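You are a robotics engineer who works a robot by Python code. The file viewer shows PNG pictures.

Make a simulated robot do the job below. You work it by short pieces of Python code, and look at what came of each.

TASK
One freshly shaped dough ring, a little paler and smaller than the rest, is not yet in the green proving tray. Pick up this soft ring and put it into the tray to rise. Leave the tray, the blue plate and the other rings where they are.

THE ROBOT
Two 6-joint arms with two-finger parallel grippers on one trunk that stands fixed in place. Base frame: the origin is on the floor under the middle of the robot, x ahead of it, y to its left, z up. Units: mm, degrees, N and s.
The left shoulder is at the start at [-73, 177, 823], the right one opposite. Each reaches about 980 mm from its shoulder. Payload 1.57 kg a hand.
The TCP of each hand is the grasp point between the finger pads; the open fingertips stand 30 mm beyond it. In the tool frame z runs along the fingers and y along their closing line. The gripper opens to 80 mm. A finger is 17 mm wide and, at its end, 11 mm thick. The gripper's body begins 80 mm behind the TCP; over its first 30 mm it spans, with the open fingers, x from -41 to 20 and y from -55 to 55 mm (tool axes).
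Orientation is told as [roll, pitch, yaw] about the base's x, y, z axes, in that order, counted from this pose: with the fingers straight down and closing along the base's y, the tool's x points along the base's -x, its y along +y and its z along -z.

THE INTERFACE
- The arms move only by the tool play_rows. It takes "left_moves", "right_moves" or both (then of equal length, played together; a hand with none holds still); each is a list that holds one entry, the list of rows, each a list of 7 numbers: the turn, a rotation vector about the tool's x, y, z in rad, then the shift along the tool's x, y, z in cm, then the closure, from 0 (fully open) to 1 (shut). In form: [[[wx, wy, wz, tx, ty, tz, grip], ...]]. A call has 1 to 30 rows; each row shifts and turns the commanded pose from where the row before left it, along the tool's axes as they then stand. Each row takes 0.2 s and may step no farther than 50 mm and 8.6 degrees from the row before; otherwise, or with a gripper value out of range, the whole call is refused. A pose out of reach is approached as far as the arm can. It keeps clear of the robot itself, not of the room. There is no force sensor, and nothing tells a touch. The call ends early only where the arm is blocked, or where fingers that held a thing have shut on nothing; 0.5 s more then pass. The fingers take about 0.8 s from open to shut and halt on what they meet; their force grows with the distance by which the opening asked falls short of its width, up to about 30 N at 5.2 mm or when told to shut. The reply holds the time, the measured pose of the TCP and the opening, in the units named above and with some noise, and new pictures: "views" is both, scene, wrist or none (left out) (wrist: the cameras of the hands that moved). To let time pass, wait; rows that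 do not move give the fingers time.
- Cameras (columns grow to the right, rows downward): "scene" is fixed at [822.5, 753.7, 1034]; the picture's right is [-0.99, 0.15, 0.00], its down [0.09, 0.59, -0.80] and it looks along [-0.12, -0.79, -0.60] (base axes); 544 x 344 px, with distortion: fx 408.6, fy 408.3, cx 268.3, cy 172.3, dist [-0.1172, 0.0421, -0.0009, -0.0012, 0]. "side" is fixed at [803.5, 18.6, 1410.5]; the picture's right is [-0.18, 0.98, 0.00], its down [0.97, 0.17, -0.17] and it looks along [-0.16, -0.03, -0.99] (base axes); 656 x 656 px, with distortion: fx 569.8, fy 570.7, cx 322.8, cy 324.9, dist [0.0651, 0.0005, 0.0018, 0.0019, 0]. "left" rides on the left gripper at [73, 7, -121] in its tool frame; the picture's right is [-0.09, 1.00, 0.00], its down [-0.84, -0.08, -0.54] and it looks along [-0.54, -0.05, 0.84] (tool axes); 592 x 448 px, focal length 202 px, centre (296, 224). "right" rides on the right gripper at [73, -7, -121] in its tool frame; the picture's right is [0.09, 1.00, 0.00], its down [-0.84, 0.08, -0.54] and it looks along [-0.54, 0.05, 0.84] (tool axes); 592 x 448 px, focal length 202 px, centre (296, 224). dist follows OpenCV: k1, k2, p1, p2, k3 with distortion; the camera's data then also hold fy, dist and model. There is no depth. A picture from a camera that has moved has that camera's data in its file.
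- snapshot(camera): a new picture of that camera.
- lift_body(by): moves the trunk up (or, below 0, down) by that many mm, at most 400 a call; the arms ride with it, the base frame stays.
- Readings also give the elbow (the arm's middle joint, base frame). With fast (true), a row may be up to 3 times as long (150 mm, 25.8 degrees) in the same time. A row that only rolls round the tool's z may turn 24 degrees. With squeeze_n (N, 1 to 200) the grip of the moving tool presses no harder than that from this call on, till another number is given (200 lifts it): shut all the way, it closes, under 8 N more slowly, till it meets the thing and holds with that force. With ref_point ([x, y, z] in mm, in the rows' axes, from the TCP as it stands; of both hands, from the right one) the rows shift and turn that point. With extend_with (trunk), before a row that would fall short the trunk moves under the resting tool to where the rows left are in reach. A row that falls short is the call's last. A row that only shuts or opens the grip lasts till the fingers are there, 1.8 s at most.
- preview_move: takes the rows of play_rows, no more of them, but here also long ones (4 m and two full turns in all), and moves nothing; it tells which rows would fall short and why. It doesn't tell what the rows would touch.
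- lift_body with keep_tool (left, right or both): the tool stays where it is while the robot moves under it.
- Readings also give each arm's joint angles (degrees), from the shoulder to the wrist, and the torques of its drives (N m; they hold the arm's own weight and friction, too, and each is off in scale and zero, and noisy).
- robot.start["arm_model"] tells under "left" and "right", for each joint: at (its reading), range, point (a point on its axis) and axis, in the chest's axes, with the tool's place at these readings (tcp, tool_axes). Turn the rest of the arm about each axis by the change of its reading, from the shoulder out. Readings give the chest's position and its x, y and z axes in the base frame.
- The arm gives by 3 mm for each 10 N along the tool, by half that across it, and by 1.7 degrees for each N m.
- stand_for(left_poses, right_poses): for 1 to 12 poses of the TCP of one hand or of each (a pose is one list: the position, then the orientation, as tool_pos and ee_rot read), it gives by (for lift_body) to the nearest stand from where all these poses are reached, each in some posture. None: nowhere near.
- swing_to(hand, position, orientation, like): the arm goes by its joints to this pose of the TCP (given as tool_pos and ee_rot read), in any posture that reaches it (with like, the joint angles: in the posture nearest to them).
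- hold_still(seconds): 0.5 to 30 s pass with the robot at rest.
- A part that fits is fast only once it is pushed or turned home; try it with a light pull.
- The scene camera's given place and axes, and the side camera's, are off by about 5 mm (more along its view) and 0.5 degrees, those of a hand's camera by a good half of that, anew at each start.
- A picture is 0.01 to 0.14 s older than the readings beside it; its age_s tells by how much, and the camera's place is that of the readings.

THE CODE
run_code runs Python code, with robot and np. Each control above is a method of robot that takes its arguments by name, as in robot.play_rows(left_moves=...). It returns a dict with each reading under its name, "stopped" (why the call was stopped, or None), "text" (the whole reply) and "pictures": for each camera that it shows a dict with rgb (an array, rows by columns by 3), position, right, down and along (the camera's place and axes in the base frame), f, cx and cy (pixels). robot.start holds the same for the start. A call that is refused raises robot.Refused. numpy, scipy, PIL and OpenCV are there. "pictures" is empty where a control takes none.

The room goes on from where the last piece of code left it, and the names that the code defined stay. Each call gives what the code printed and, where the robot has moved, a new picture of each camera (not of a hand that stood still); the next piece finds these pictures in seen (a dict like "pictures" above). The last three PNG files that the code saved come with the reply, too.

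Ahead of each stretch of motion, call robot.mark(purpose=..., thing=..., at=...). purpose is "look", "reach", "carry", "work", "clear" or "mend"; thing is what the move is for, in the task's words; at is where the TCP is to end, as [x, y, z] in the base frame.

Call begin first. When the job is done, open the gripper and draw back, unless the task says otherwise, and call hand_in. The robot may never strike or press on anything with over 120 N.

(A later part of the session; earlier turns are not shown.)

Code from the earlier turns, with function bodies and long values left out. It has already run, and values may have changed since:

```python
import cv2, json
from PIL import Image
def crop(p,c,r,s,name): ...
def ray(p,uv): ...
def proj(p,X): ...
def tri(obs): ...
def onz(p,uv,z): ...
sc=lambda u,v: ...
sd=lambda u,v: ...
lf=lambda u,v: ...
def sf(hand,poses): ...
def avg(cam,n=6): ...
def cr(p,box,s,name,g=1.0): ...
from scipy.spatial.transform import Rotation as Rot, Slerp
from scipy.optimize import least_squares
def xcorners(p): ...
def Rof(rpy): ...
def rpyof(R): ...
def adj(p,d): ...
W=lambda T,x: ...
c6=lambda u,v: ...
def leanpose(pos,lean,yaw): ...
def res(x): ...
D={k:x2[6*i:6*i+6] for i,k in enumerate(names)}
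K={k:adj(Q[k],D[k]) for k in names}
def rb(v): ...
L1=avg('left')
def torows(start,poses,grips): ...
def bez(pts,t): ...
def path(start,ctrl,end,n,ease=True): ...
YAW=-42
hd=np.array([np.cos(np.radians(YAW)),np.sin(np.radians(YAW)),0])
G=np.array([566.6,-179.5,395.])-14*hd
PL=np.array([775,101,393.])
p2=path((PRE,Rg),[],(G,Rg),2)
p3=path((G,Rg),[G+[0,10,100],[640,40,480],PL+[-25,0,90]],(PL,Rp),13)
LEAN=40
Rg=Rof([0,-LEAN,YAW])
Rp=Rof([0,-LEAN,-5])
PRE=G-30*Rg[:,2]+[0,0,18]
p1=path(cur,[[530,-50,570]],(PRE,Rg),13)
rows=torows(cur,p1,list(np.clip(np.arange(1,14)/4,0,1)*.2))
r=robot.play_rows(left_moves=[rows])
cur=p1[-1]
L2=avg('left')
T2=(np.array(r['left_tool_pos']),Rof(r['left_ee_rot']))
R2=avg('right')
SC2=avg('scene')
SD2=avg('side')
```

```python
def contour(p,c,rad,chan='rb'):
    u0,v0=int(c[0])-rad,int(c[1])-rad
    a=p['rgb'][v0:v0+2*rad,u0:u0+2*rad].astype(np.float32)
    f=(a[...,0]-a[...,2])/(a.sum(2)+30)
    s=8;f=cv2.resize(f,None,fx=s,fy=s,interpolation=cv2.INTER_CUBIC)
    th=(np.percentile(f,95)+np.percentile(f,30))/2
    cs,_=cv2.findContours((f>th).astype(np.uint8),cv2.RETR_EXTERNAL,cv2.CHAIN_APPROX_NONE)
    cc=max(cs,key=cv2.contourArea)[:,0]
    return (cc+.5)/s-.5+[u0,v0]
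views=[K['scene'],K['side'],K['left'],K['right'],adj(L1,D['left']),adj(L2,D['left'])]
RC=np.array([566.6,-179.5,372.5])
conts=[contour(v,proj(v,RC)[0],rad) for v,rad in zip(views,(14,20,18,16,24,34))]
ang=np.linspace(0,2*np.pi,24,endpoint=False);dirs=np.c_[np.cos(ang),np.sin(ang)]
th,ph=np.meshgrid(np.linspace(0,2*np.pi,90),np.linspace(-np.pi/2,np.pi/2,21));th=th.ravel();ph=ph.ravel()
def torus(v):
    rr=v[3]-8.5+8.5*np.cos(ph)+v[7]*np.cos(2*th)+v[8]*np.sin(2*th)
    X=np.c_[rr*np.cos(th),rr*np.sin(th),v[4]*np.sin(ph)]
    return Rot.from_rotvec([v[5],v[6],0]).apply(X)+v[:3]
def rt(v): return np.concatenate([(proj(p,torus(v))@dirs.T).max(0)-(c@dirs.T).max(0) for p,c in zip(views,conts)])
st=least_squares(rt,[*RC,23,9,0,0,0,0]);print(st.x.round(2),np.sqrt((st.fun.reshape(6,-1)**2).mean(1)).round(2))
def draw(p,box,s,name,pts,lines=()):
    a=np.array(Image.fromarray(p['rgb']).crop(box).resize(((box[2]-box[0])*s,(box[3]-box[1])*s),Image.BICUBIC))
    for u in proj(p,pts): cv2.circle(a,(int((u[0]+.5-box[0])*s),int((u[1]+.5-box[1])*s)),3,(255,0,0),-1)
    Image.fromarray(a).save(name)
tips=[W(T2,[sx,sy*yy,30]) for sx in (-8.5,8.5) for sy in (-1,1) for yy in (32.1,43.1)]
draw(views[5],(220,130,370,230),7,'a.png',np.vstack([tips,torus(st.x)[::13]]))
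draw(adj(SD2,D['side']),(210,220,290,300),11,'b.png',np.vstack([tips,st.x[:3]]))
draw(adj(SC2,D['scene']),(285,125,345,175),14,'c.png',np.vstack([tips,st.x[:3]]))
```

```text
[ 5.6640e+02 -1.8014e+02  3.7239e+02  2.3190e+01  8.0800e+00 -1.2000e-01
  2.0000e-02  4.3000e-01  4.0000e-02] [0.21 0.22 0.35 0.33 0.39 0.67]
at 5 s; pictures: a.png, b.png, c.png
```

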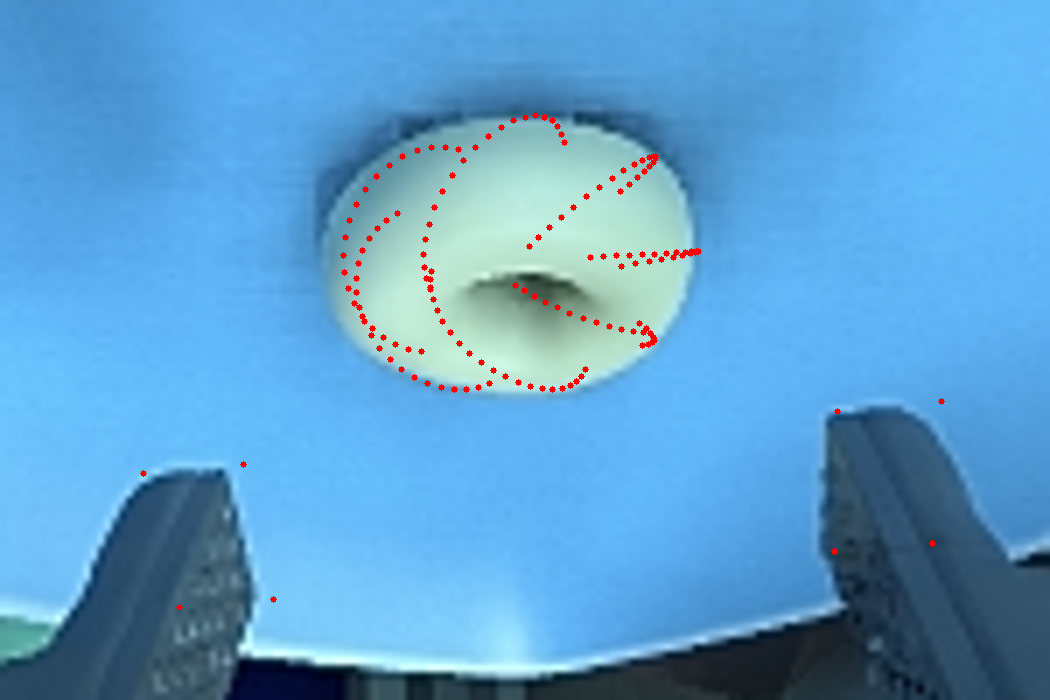

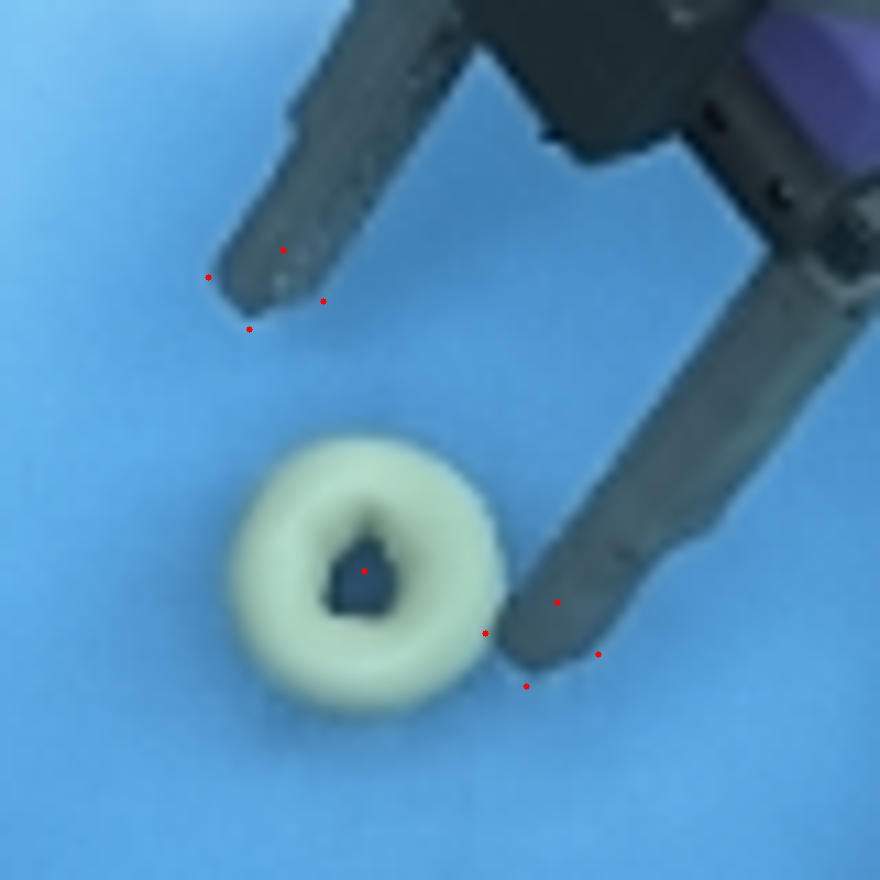

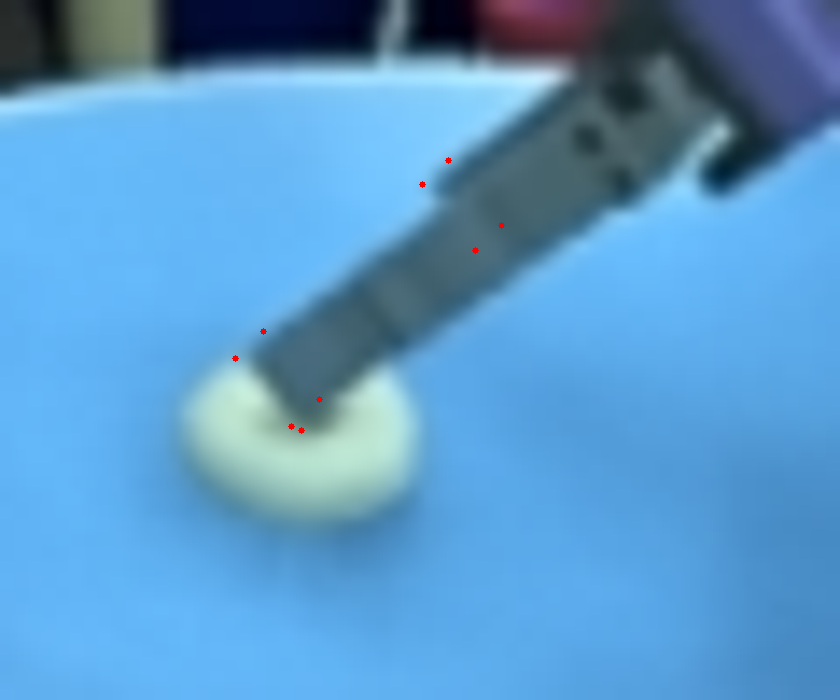

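```python
G=np.array([566.3,-180.3,394.7])-12*hd
p2=path(cur,[G+[0,0,18]-4*hd],(G,Rg),5)
robot.mark(purpose="reach",thing="pale dough ring",at=[float(v) for v in G.round()])
r=robot.play_rows(left_moves=[torows(cur,p2,[.2]*5)]);cur=p2[-1]
print(r['text'],G)
def look(r,rc=None):
    T=(np.array(r['left_tool_pos']),Rof(r['left_ee_rot']));g=r['left_finger_gap']/2
    tips=[W(T,[sx,sy*g,30]) for sx in (-8.5,8.5) for sy in (-1,1)]
    V={k:adj(avg(k),D[k]) for k in ('left','side','scene')}
    draw(V['left'],(220,155,370,255),7,'a.png',np.array(tips))
    for k,n in (('side','b.png'),('scene','c.png')):
        c=proj(V[k],W(T,[0,0,20]))[0].astype(int)
        draw(V[k],(c[0]-45,c[1]-40,c[0]+45,c[1]+40),10,n,np.array(tips))
    return T,V
T3,V3=look(r)
```

```text
time_s: 6.7
left_tool_pos: [558.6, -171.4, 393.7]
left_ee_rot: [-0.2, -40.0, -41.8]
left_finger_gap: 64.2
left_joint angles: [-25.5, 53.5, 0.0, 137.6, 9.9, 39.6, -24.6]
left_joint torques: [-2.84, -20.18, 0.5, -4.68, -0.14, -0.43, 0.14]
left_elbow: [234.6, 56.8, 858.6]
right_tool_pos: [441.9, -231.8, 650.7]
right_ee_rot: [0.1, -0.1, 0.0]
right_finger_gap: 79.9
right_joint angles: [7.2, 7.0, 0.0, 103.6, 1.9, 76.0, -7.5]
right_joint torques: [2.97, -16.74, -0.06, -8.83, 0.41, -0.17, 0.1]
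right_elbow: [66.0, -180.5, 1041.5]
left joints allow a turn about the tool's z of: [140.0, -190.0]
trunk travel left (down, up): [-1.0, 326.0]
chest position: [-86.4, -0.2, 726.5]
chest axes: [[0.9702, 0.0, -0.2424], [0.0, 1.0, 0.0], [0.2424, 0.0, 0.9702]] [ 557.38226209 -172.27043272  394.7       ]
at 7 s; pictures: scene, left, side, a.png, b.png, c.png
```

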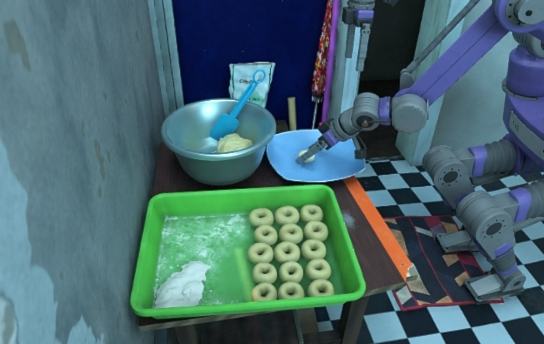

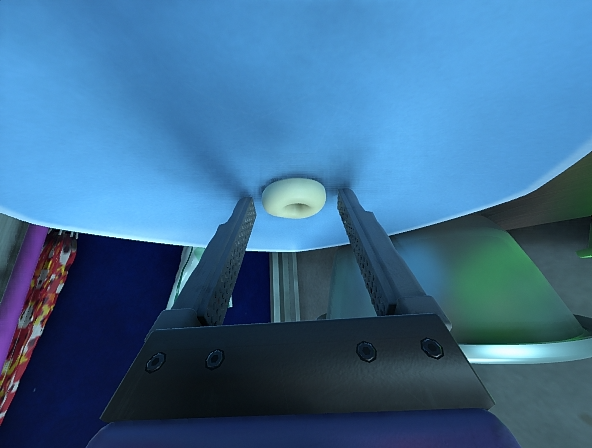

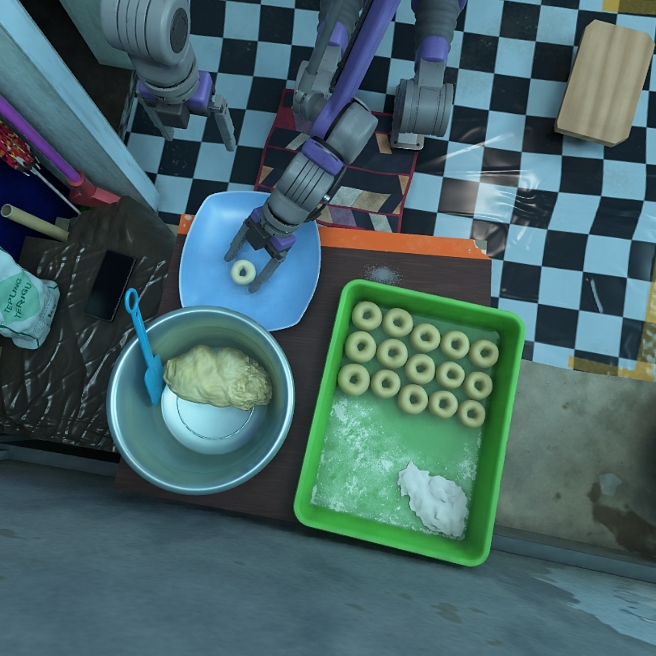

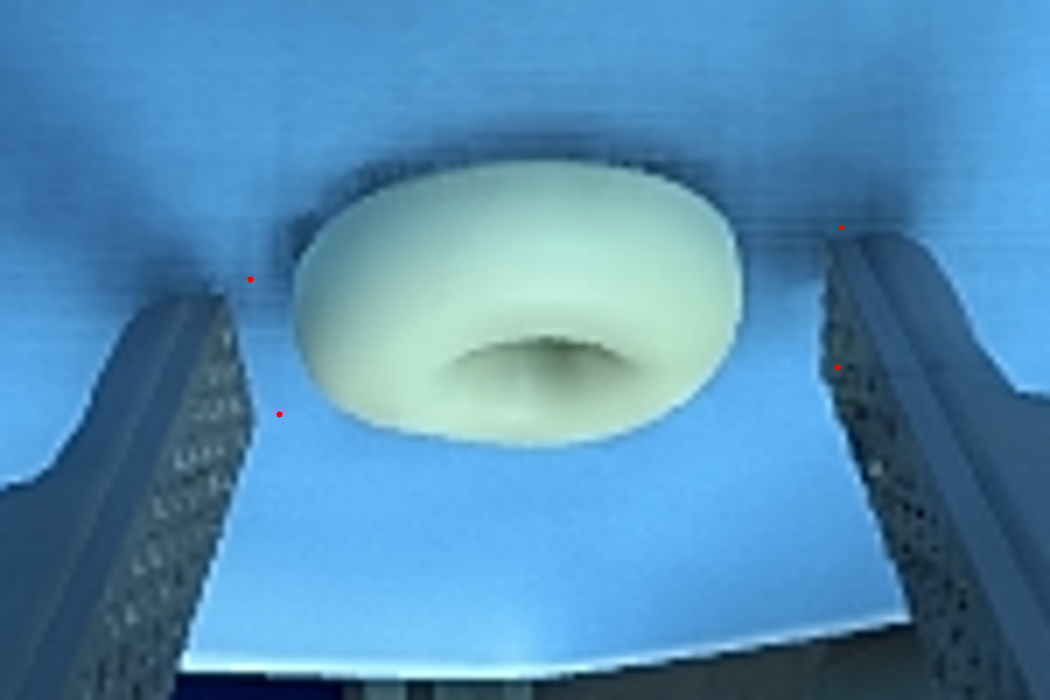

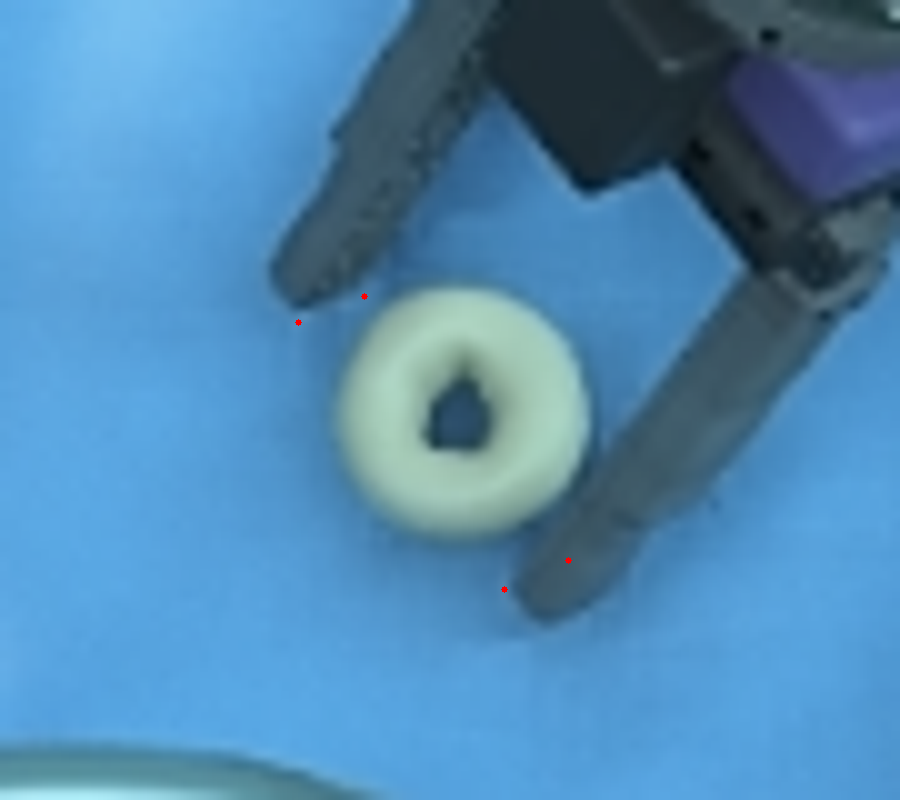

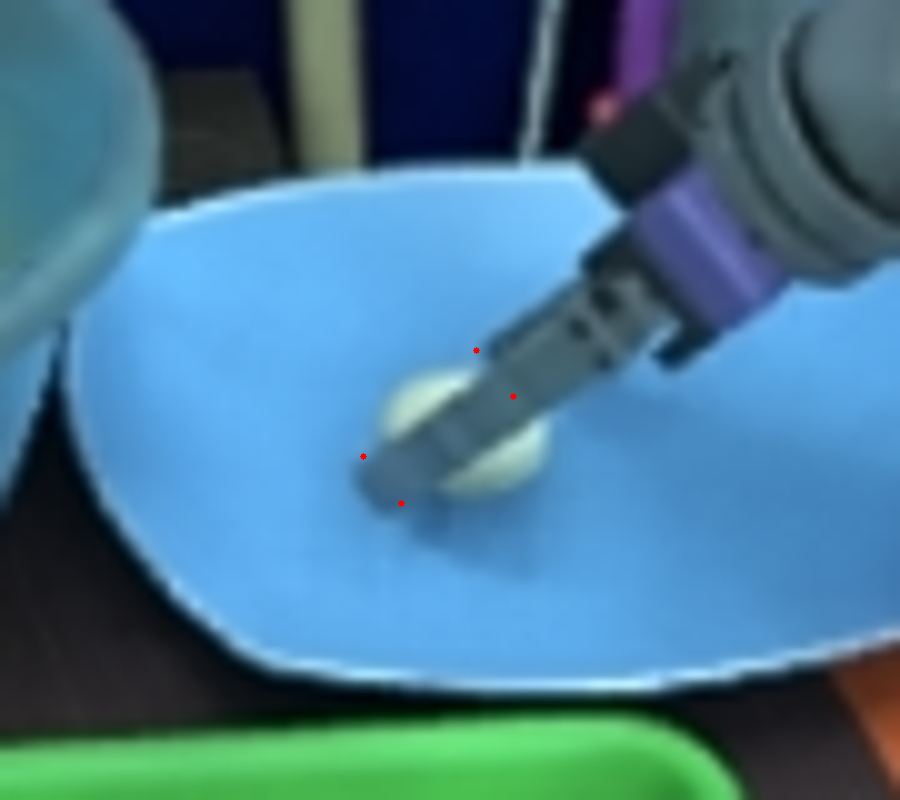

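```python
robot.mark(purpose="reach",thing="pale dough ring",at=[float(v) for v in G.round()])
r=robot.play_rows(left_moves=[[[0,0,0,0,0,0,1]]],squeeze_n=2.5)
print(r['text'])
T4,V4=look(r)
```

```text
time_s: 9.7
left_tool_pos: [558.5, -171.5, 393.7]
left_ee_rot: [-0.2, -40.1, -41.8]
left_finger_gap: 24.1
left_joint angles: [-25.5, 53.5, 0.0, 137.6, 10.0, 39.5, -24.6]
left_joint torques: [-2.9, -20.51, 0.5, -4.35, -0.07, -0.49, 0.08]
left_elbow: [234.6, 56.8, 858.6]
right_tool_pos: [441.9, -231.8, 650.7]
right_ee_rot: [0.1, -0.1, 0.0]
right_finger_gap: 79.9
right_joint angles: [7.2, 7.0, 0.0, 103.6, 1.9, 76.0, -7.5]
right_joint torques: [2.24, -16.38, 0.14, -8.46, 0.33, -0.18, 0.09]
right_elbow: [66.0, -180.5, 1041.5]
left joints allow a turn about the tool's z of: [140.0, -190.0]
trunk travel left (down, up): [-1.0, 326.0]
chest position: [-86.4, -0.2, 726.4]
chest axes: [[0.9702, 0.0, -0.2424], [0.0, 1.0, 0.0], [0.2424, 0.0, 0.9702]]
at 10 s; pictures: scene, left, side, a.png, b.png, c.png
```

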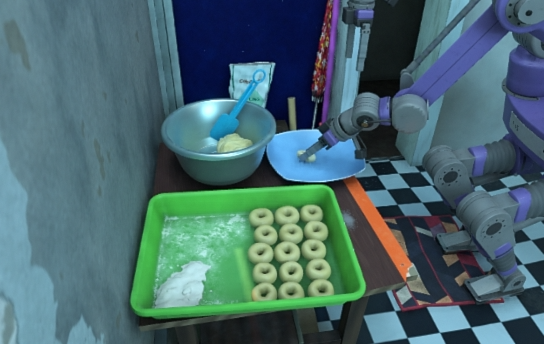

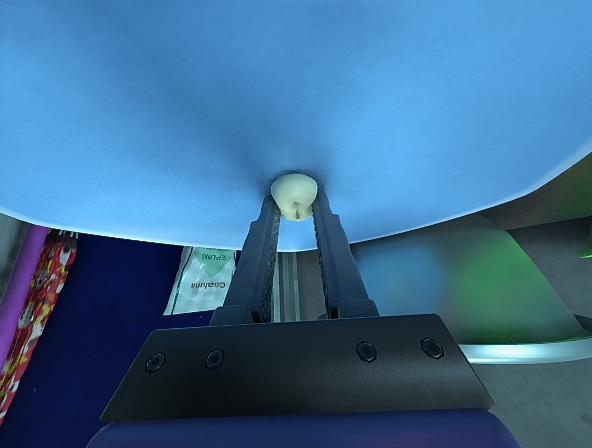

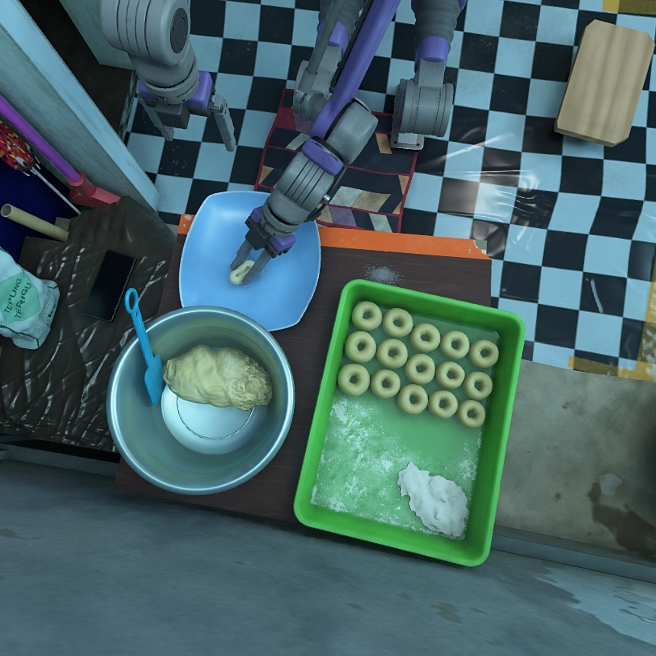

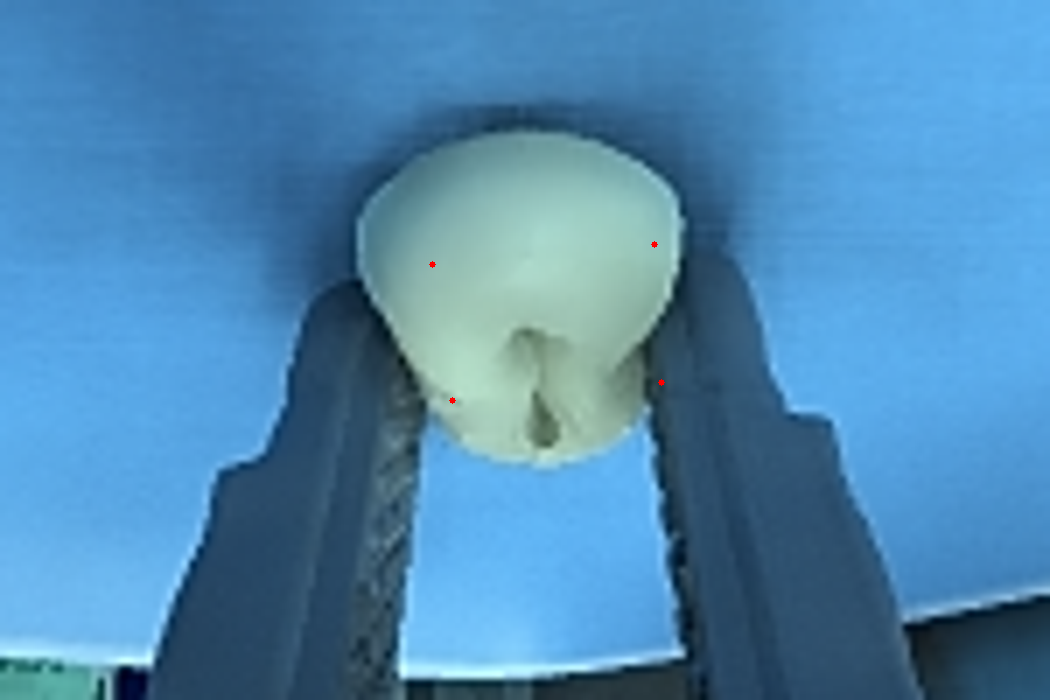

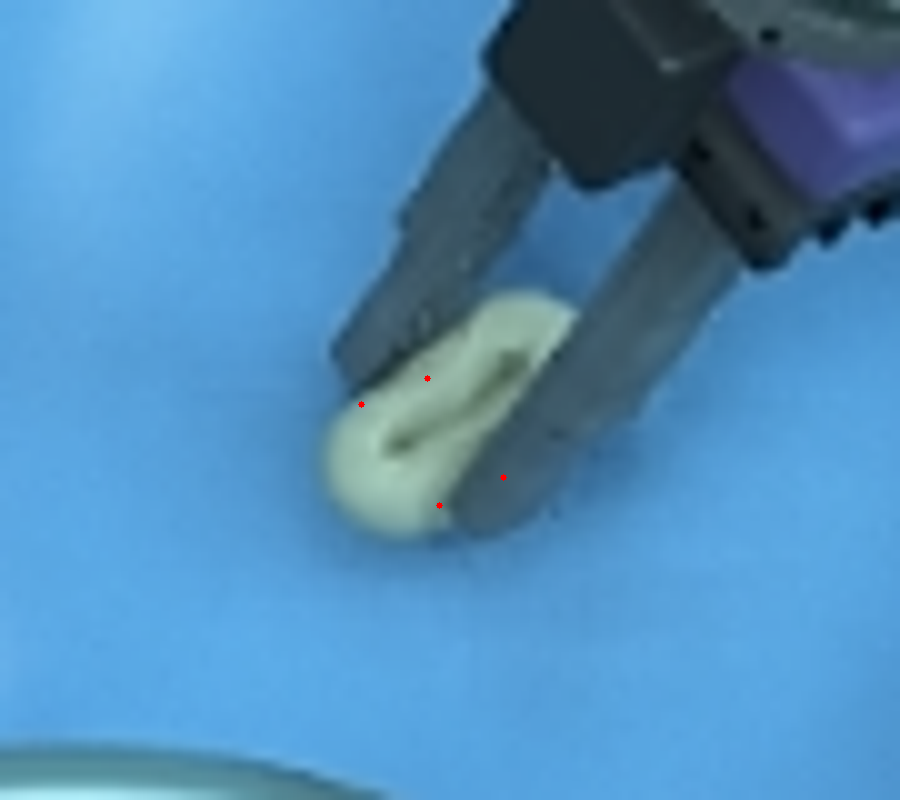

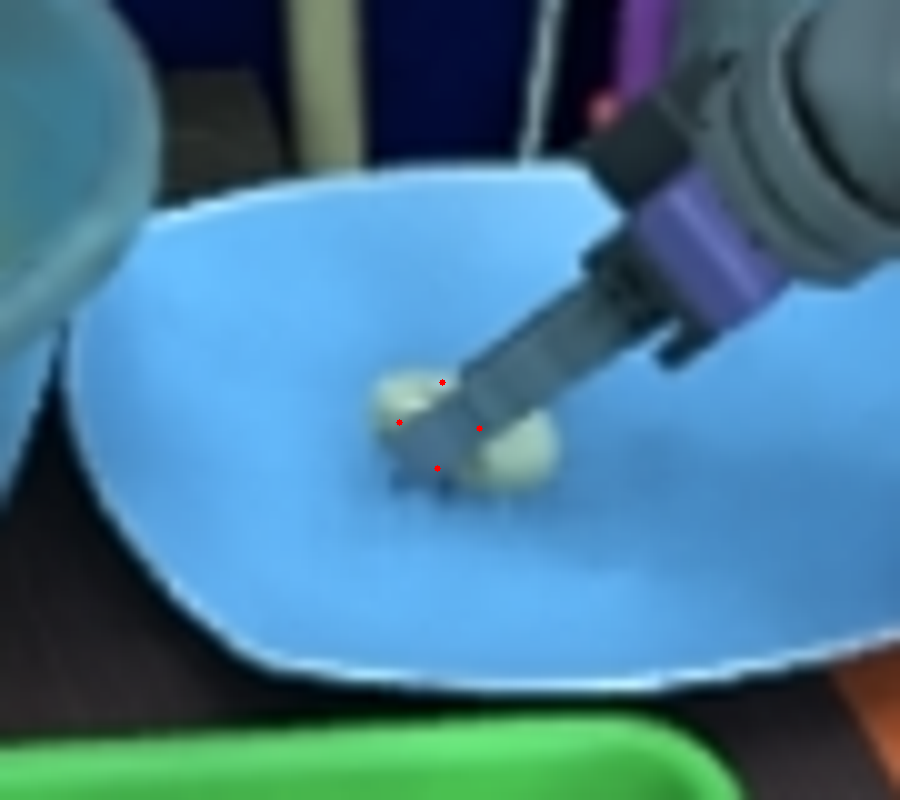

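```python
GR=1-34/80
robot.mark(purpose="mend",thing="pale dough ring",at=[float(v) for v in G.round()])
r=robot.play_rows(left_moves=[[[0,0,0,0,0,0,GR]]])
print(r['text'])
T5,V5=look(r)
```

```text
time_s: 10.3
left_tool_pos: [558.4, -172.0, 392.1]
left_ee_rot: [-0.2, -40.1, -41.8]
left_finger_gap: 34.3
left_joint angles: [-25.5, 53.6, 0.0, 137.7, 10.0, 39.5, -24.6]
left_joint torques: [-2.83, -19.97, 0.57, -4.7, -0.12, -0.5, 0.12]
left_elbow: [235.7, 59.3, 857.5]
right_tool_pos: [441.9, -231.8, 650.7]
right_ee_rot: [0.1, -0.1, 0.0]
right_finger_gap: 79.9
right_joint angles: [7.2, 7.0, 0.0, 103.6, 1.9, 76.0, -7.5]
right_joint torques: [2.47, -16.6, 0.02, -8.92, 0.43, -0.07, 0.06]
right_elbow: [66.0, -180.5, 1041.5]
left joints allow a turn about the tool's z of: [140.0, -190.0]
trunk travel left (down, up): [-1.0, 326.0]
chest position: [-86.4, -0.2, 726.5]
chest axes: [[0.9702, 0.0, -0.2424], [0.0, 1.0, 0.0], [0.2424, 0.0, 0.9702]]
at 10 s; pictures: scene, left, side, a.png, b.png, c.png
```

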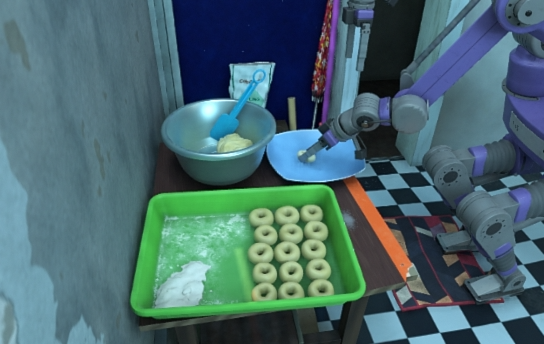

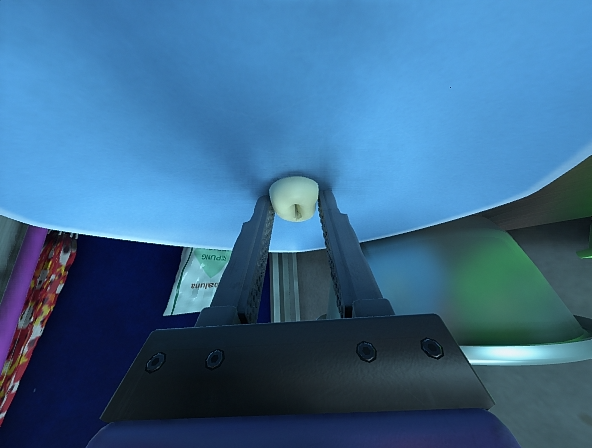

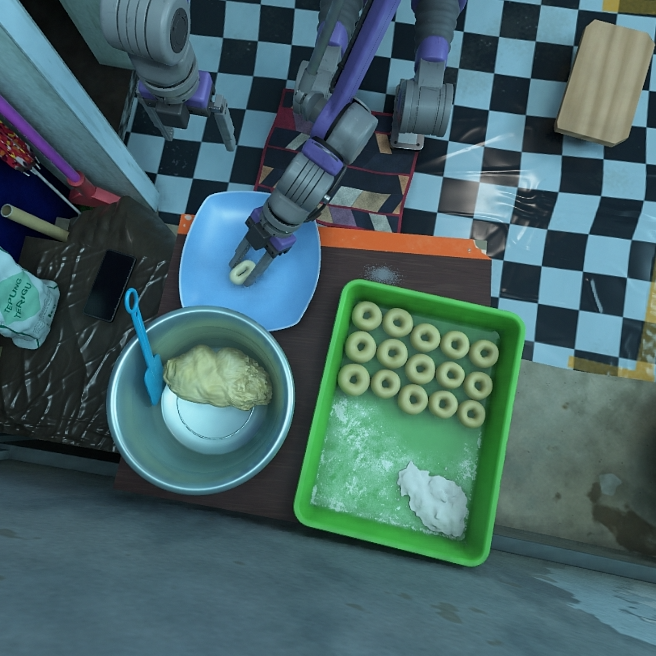

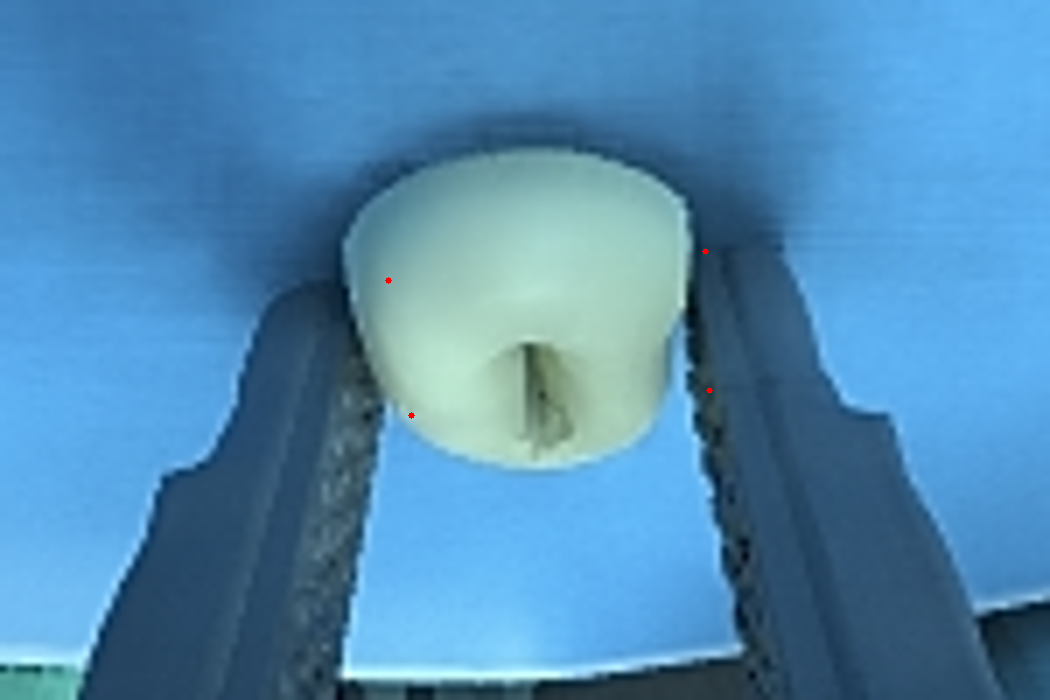

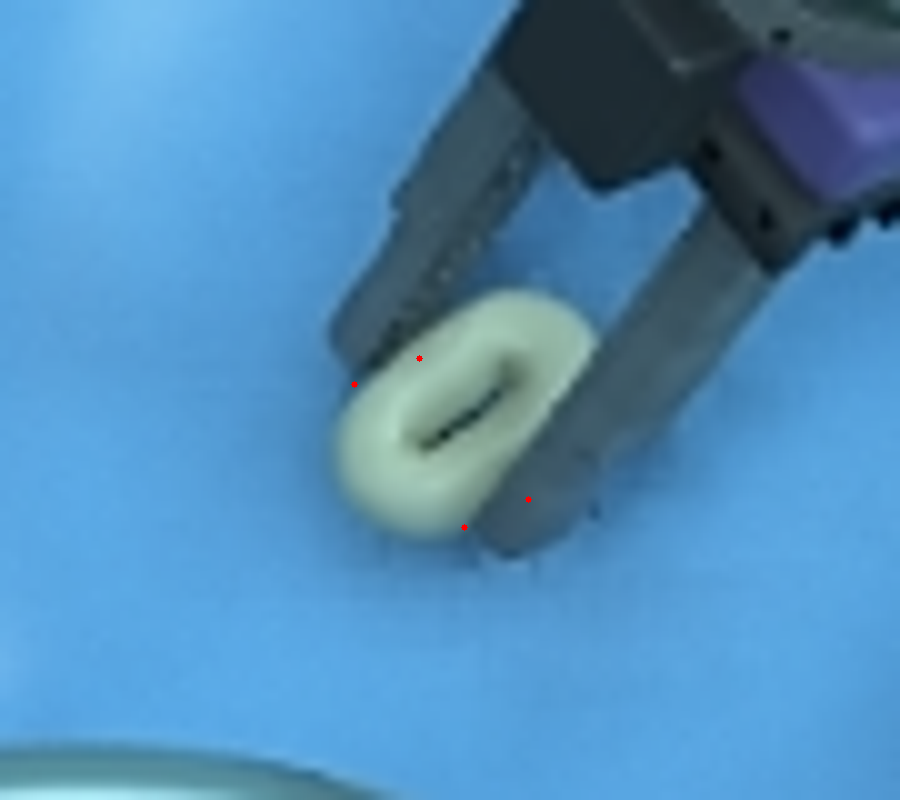

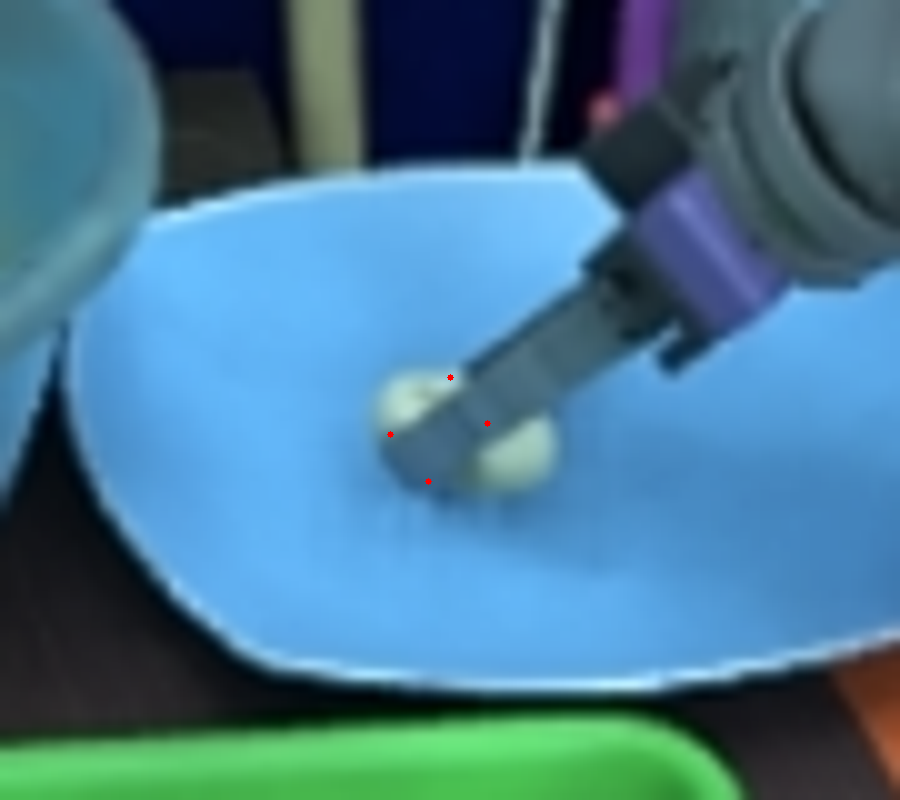

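```python
r=robot.hold_still(seconds=1.5)
print(r['time_s'],r['left_tool_pos'],r['left_finger_gap'])
T6,V6=look(r)
for V in (V3,V4,V5,V6):
    a=V['left']['rgb'].astype(int);m=(a[...,1]>a[...,2]+5)&(a[...,1]>110)
    print([int(m[v,255:335].sum()) for v in range(176,224,4)])
```

```text
11.8 [558.4, -172.0, 392.2] 34.3
[0, 0, 0, 29, 43, 51, 54, 51, 54, 45, 22, 0]
[0, 0, 16, 29, 35, 38, 38, 34, 32, 29, 24, 0]
[0, 0, 0, 28, 36, 42, 42, 40, 38, 35, 30, 9]
[0, 0, 0, 29, 36, 41, 42, 40, 38, 35, 30, 8]
at 12 s; pictures: scene, side, a.png, b.png, c.png
```

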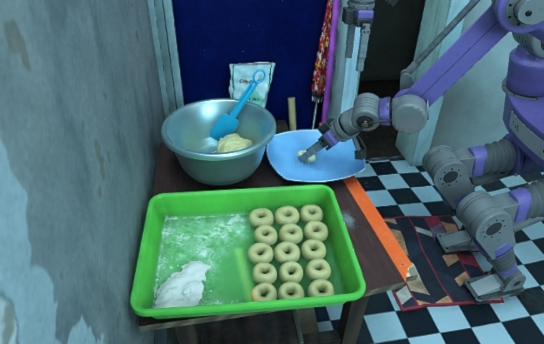

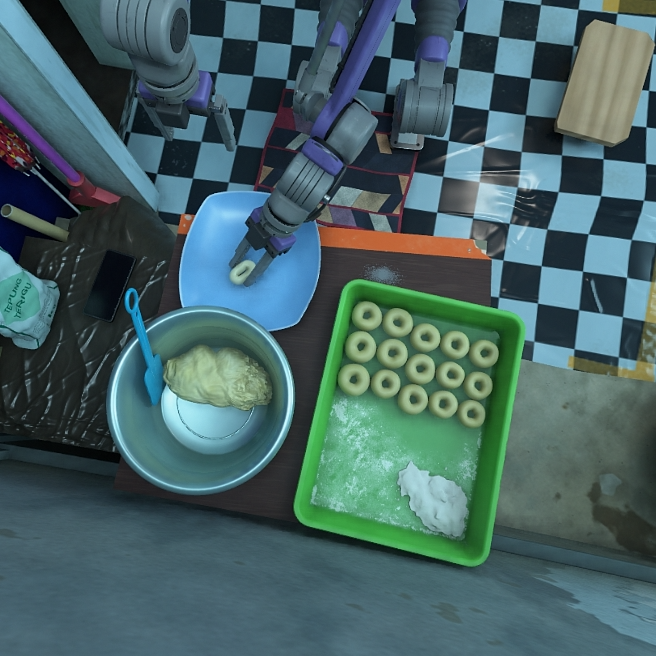

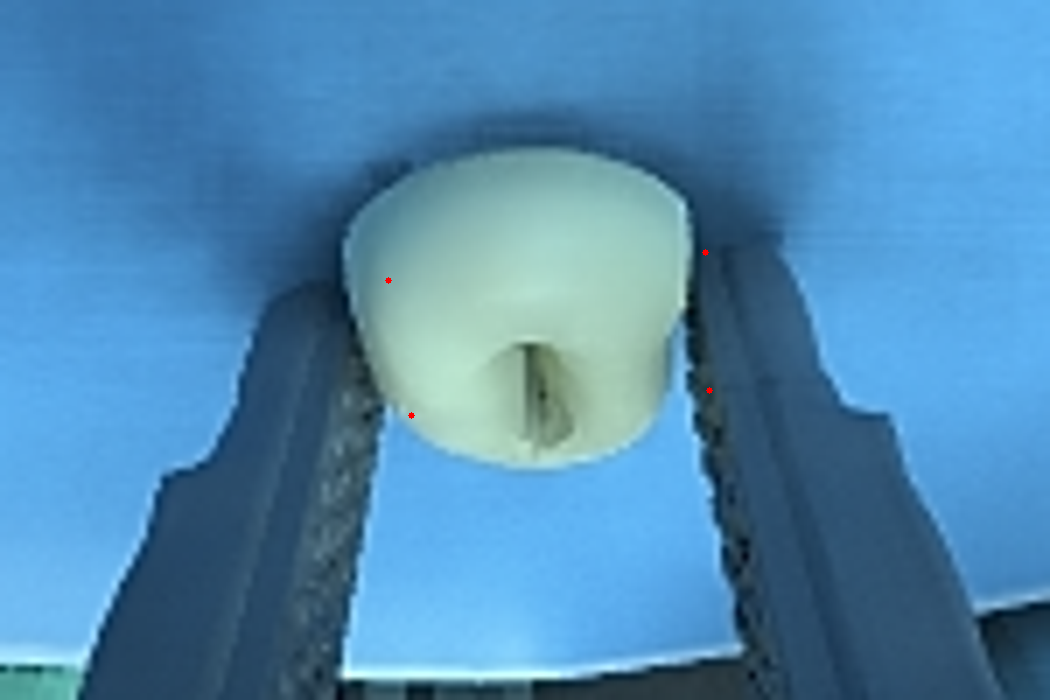

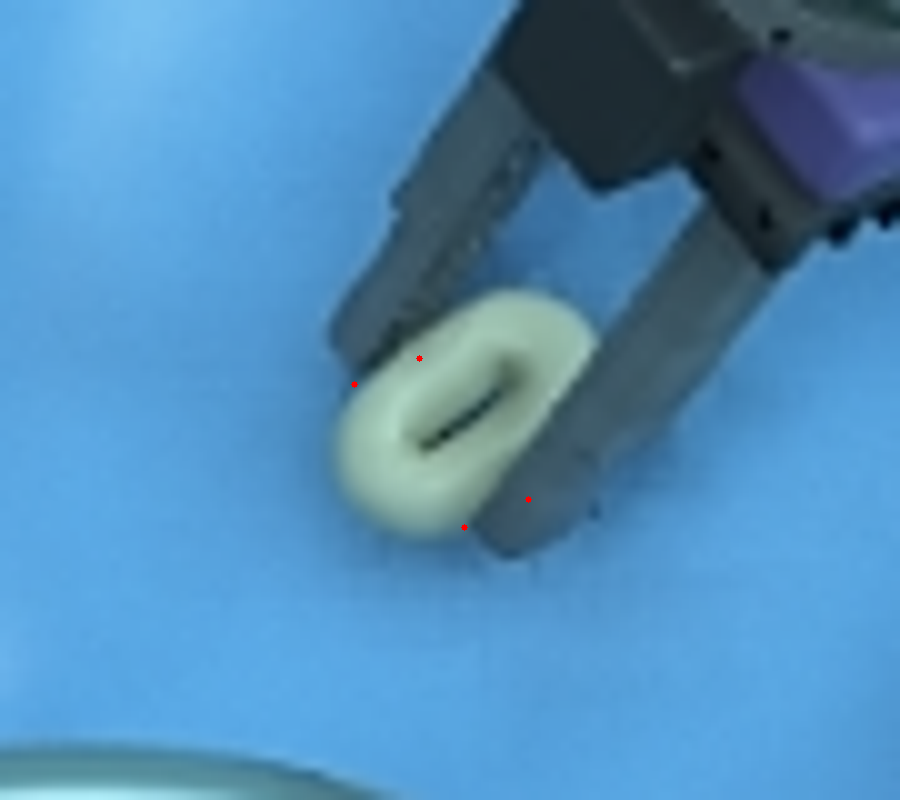

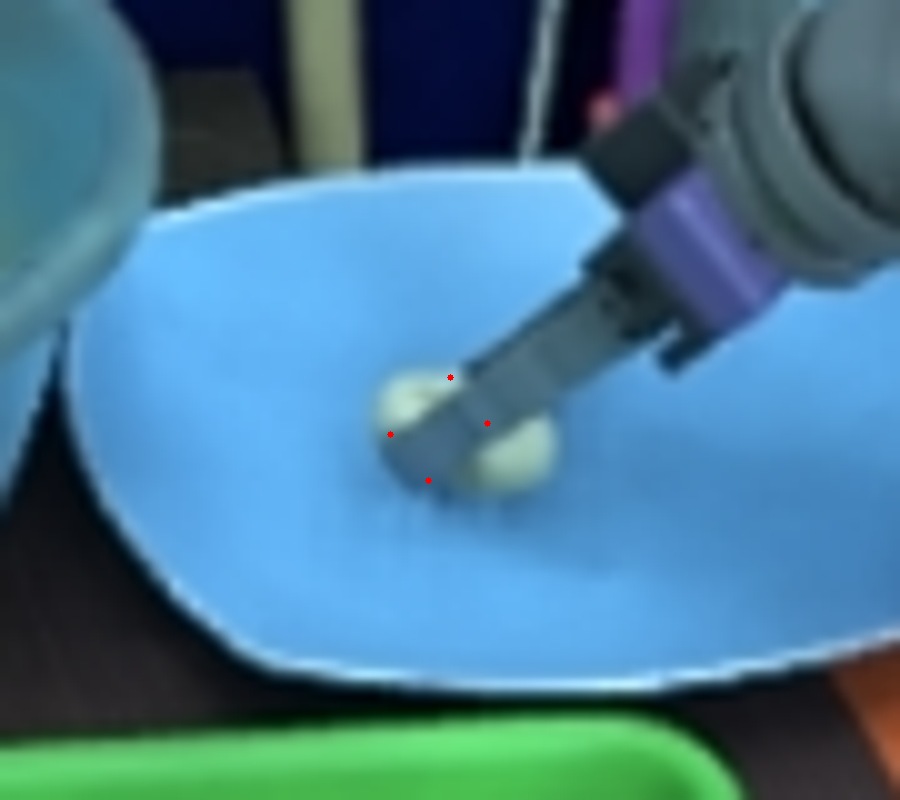

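```python
UP=G+[0,1,14]
pp=path(cur,[],(UP,Rg),3)
robot.mark(purpose="carry",thing="pale dough ring",at=[776,101,392])
r=robot.play_rows(left_moves=[torows(cur,pp,[GR]*3)]);cur=pp[-1]
print(r['stopped'],r['time_s'],r['left_tool_pos'],r['left_finger_gap'],UP)
T7,V7=look(r)
```

```text
None 12.8 [558.5, -170.8, 408.9] 34.3 [ 557.38226209 -171.27043272  408.7       ]
at 13 s; pictures: scene, left, side, a.png, b.png, c.png
```

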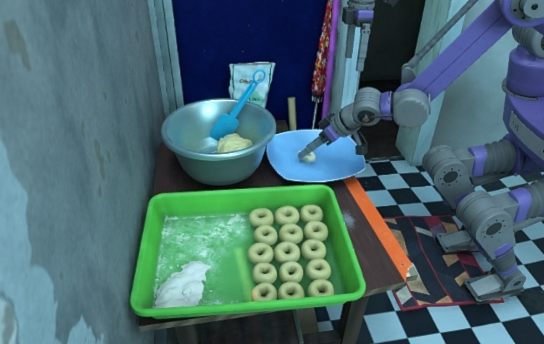

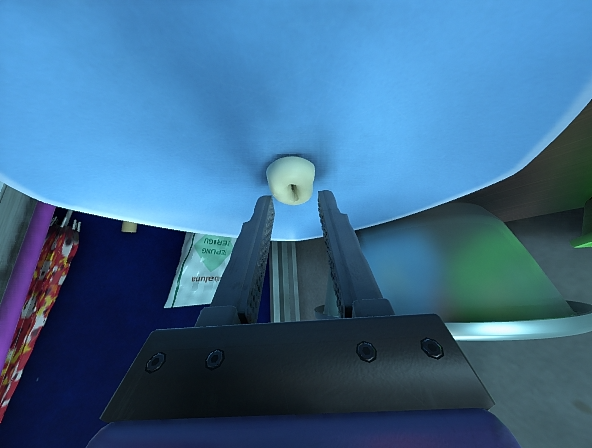

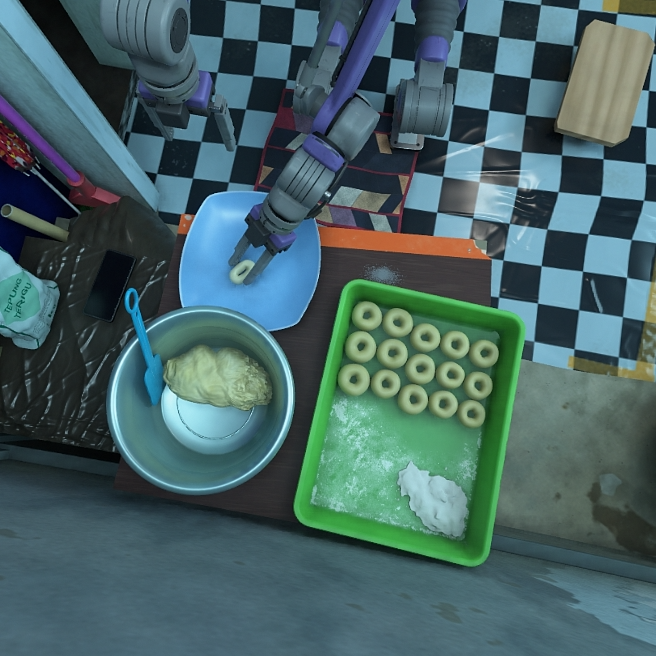

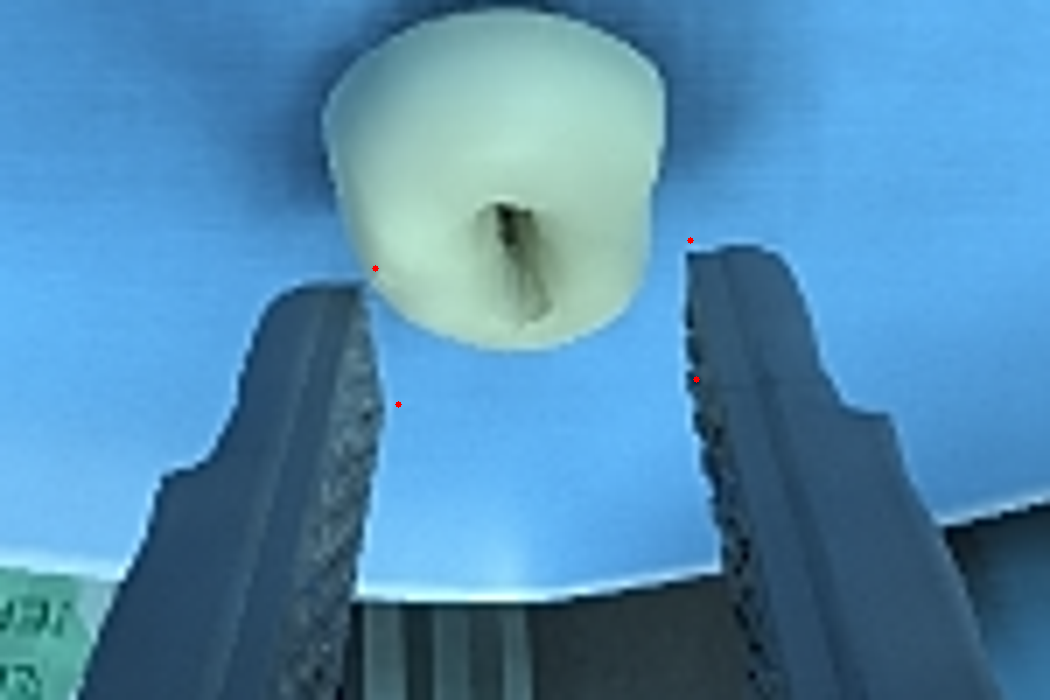

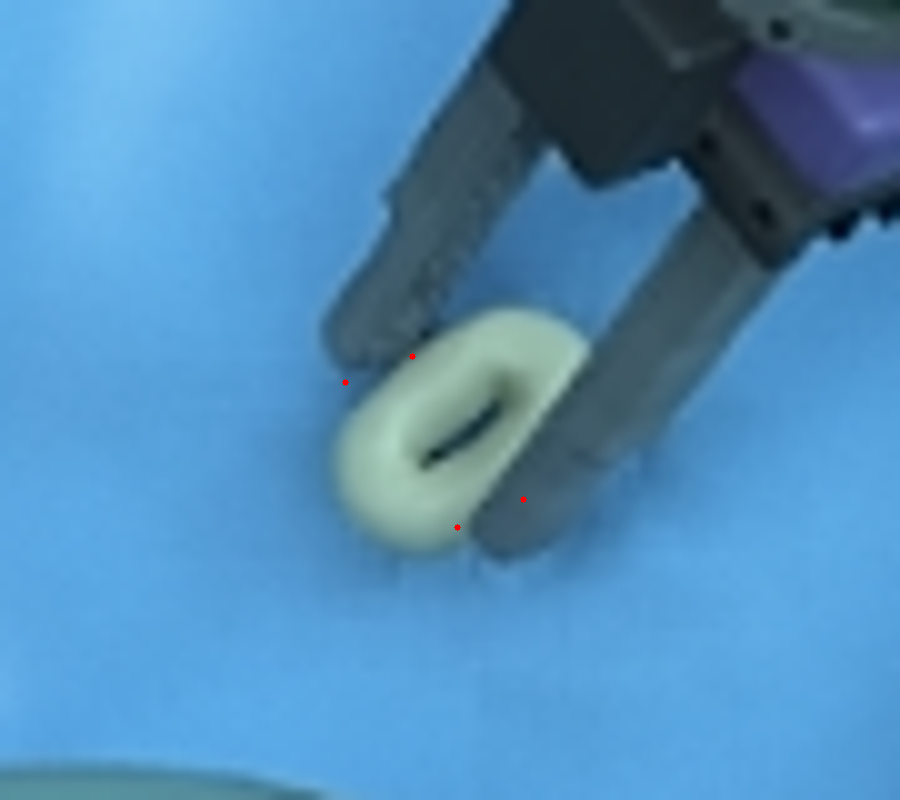

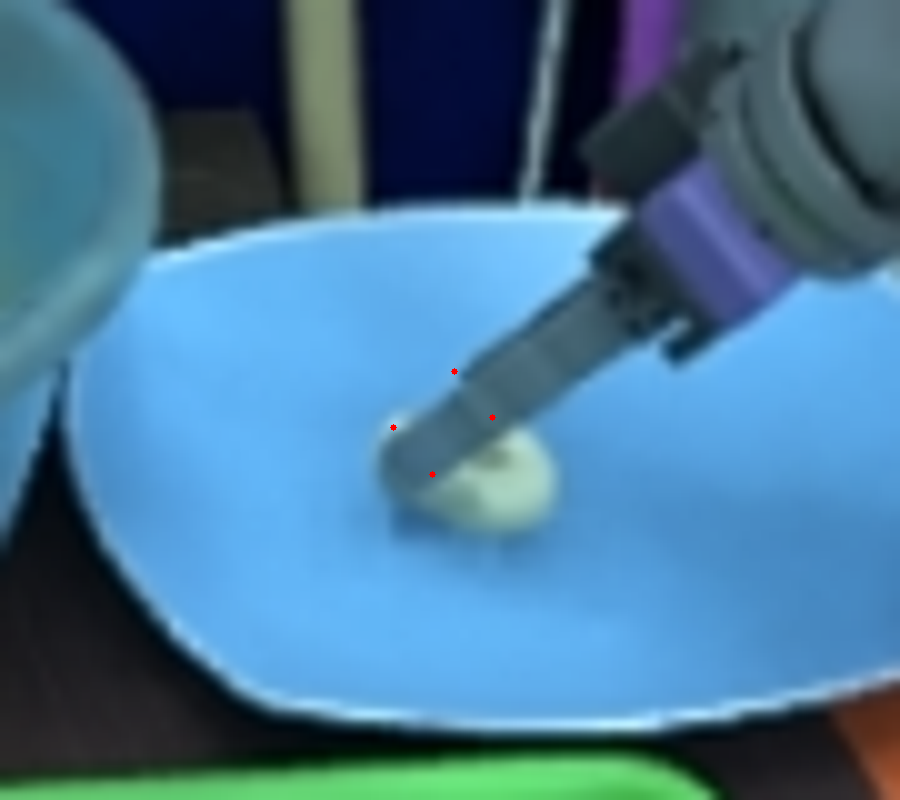

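```python
v=V7['side'];c=proj(v,W(T7,[0,0,20]))[0].astype(int)
f=lambda u,w,z=372.5:onz(v,(c[0]-45+u/10-.5,c[1]-40+w/10-.5),z)
e1,e2=f(420,467),f(505,400);print('slit',e1,e2,np.degrees(np.arctan2(*(e1-e2)[[1,0]])))
cc=contour(v,proj(v,RC)[0],22);Wc=np.array([onz(v,u,372.5) for u in cc])-RC
nd=np.array([-hd[1],hd[0],0])
print('along',(Wc@hd).min(),(Wc@hd).max(),'across',(Wc@nd).min(),(Wc@nd).max())
print('ends',f(352,520),f(570,328))
print('door frame foot',onz(K['side'],(158,195),0),onz(K['side'],(157,208),0),'mop',onz(K['side'],(80,185),60))
RV=adj(avg('right'),D['right']);cr(RV,(270,160,370,250),9,'a.png')
rcur=(np.array(r['right_tool_pos'],float),Rof(r['right_ee_rot']))
def orbit(lean,yaw,n=14,zend=394.7,C=np.array([566.3,-180.3,0])):
    out=[]
    for i in range(1,n+1):
        t=i/n;s=.3*t+.7*(3*t*t-2*t**3)
        y=YAW+(yaw-YAW)*s;l=40+(lean-40)*s
        h=np.array([np.cos(np.radians(y)),np.sin(np.radians(y)),0])
        out.append((C-12*h*l/40+[0,0,408.7+14*min(1,i/2)],Rof([0,-l,y])))
    return out
for lean in (25,32,38):
  for yaw in (40,48):
    o=orbit(lean,yaw);o=[cur]*3+o+[(o[-1][0]-[0,0,14],o[-1][1]),(o[-1][0]-[0,0,29],o[-1][1])]
    pr=path(rcur,[],(rcur[0]+[0,0,160],rcur[1]),7);pr+=[pr[-1]]*(len(o)-7)
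    print(lean,yaw,robot.preview_move(left_moves=[torows(cur,o,[.15]*len(o))],right_moves=[torows(rcur,pr,[0]*len(o))])['text'])
```

```text
slit [ 575.06599164 -188.13603944  372.5       ] [ 559.72573752 -175.16277288  372.5       ] -40.2212309183282
along -48.81639271561823 27.36360483776363 across -43.249629187007336 18.62582203223081
ends [ 587.18327121 -198.49537819  372.5       ] [ 544.04855022 -165.98781947  372.5       ]
door frame foot [ 3.20964828e+02 -5.06505135e+02 -2.27373675e-13] [ 355.52174835 -501.39075799    0.        ] mop [ 351.65128977 -676.26570744   60.        ]
25 40 every row is in reach
25 48 every row is in reach
32 40 every row is in reach
32 48 every row is in reach
38 40 every row is in reach
38 48 every row is in reach
at 13 s; pictures: scene, side, a.png
```

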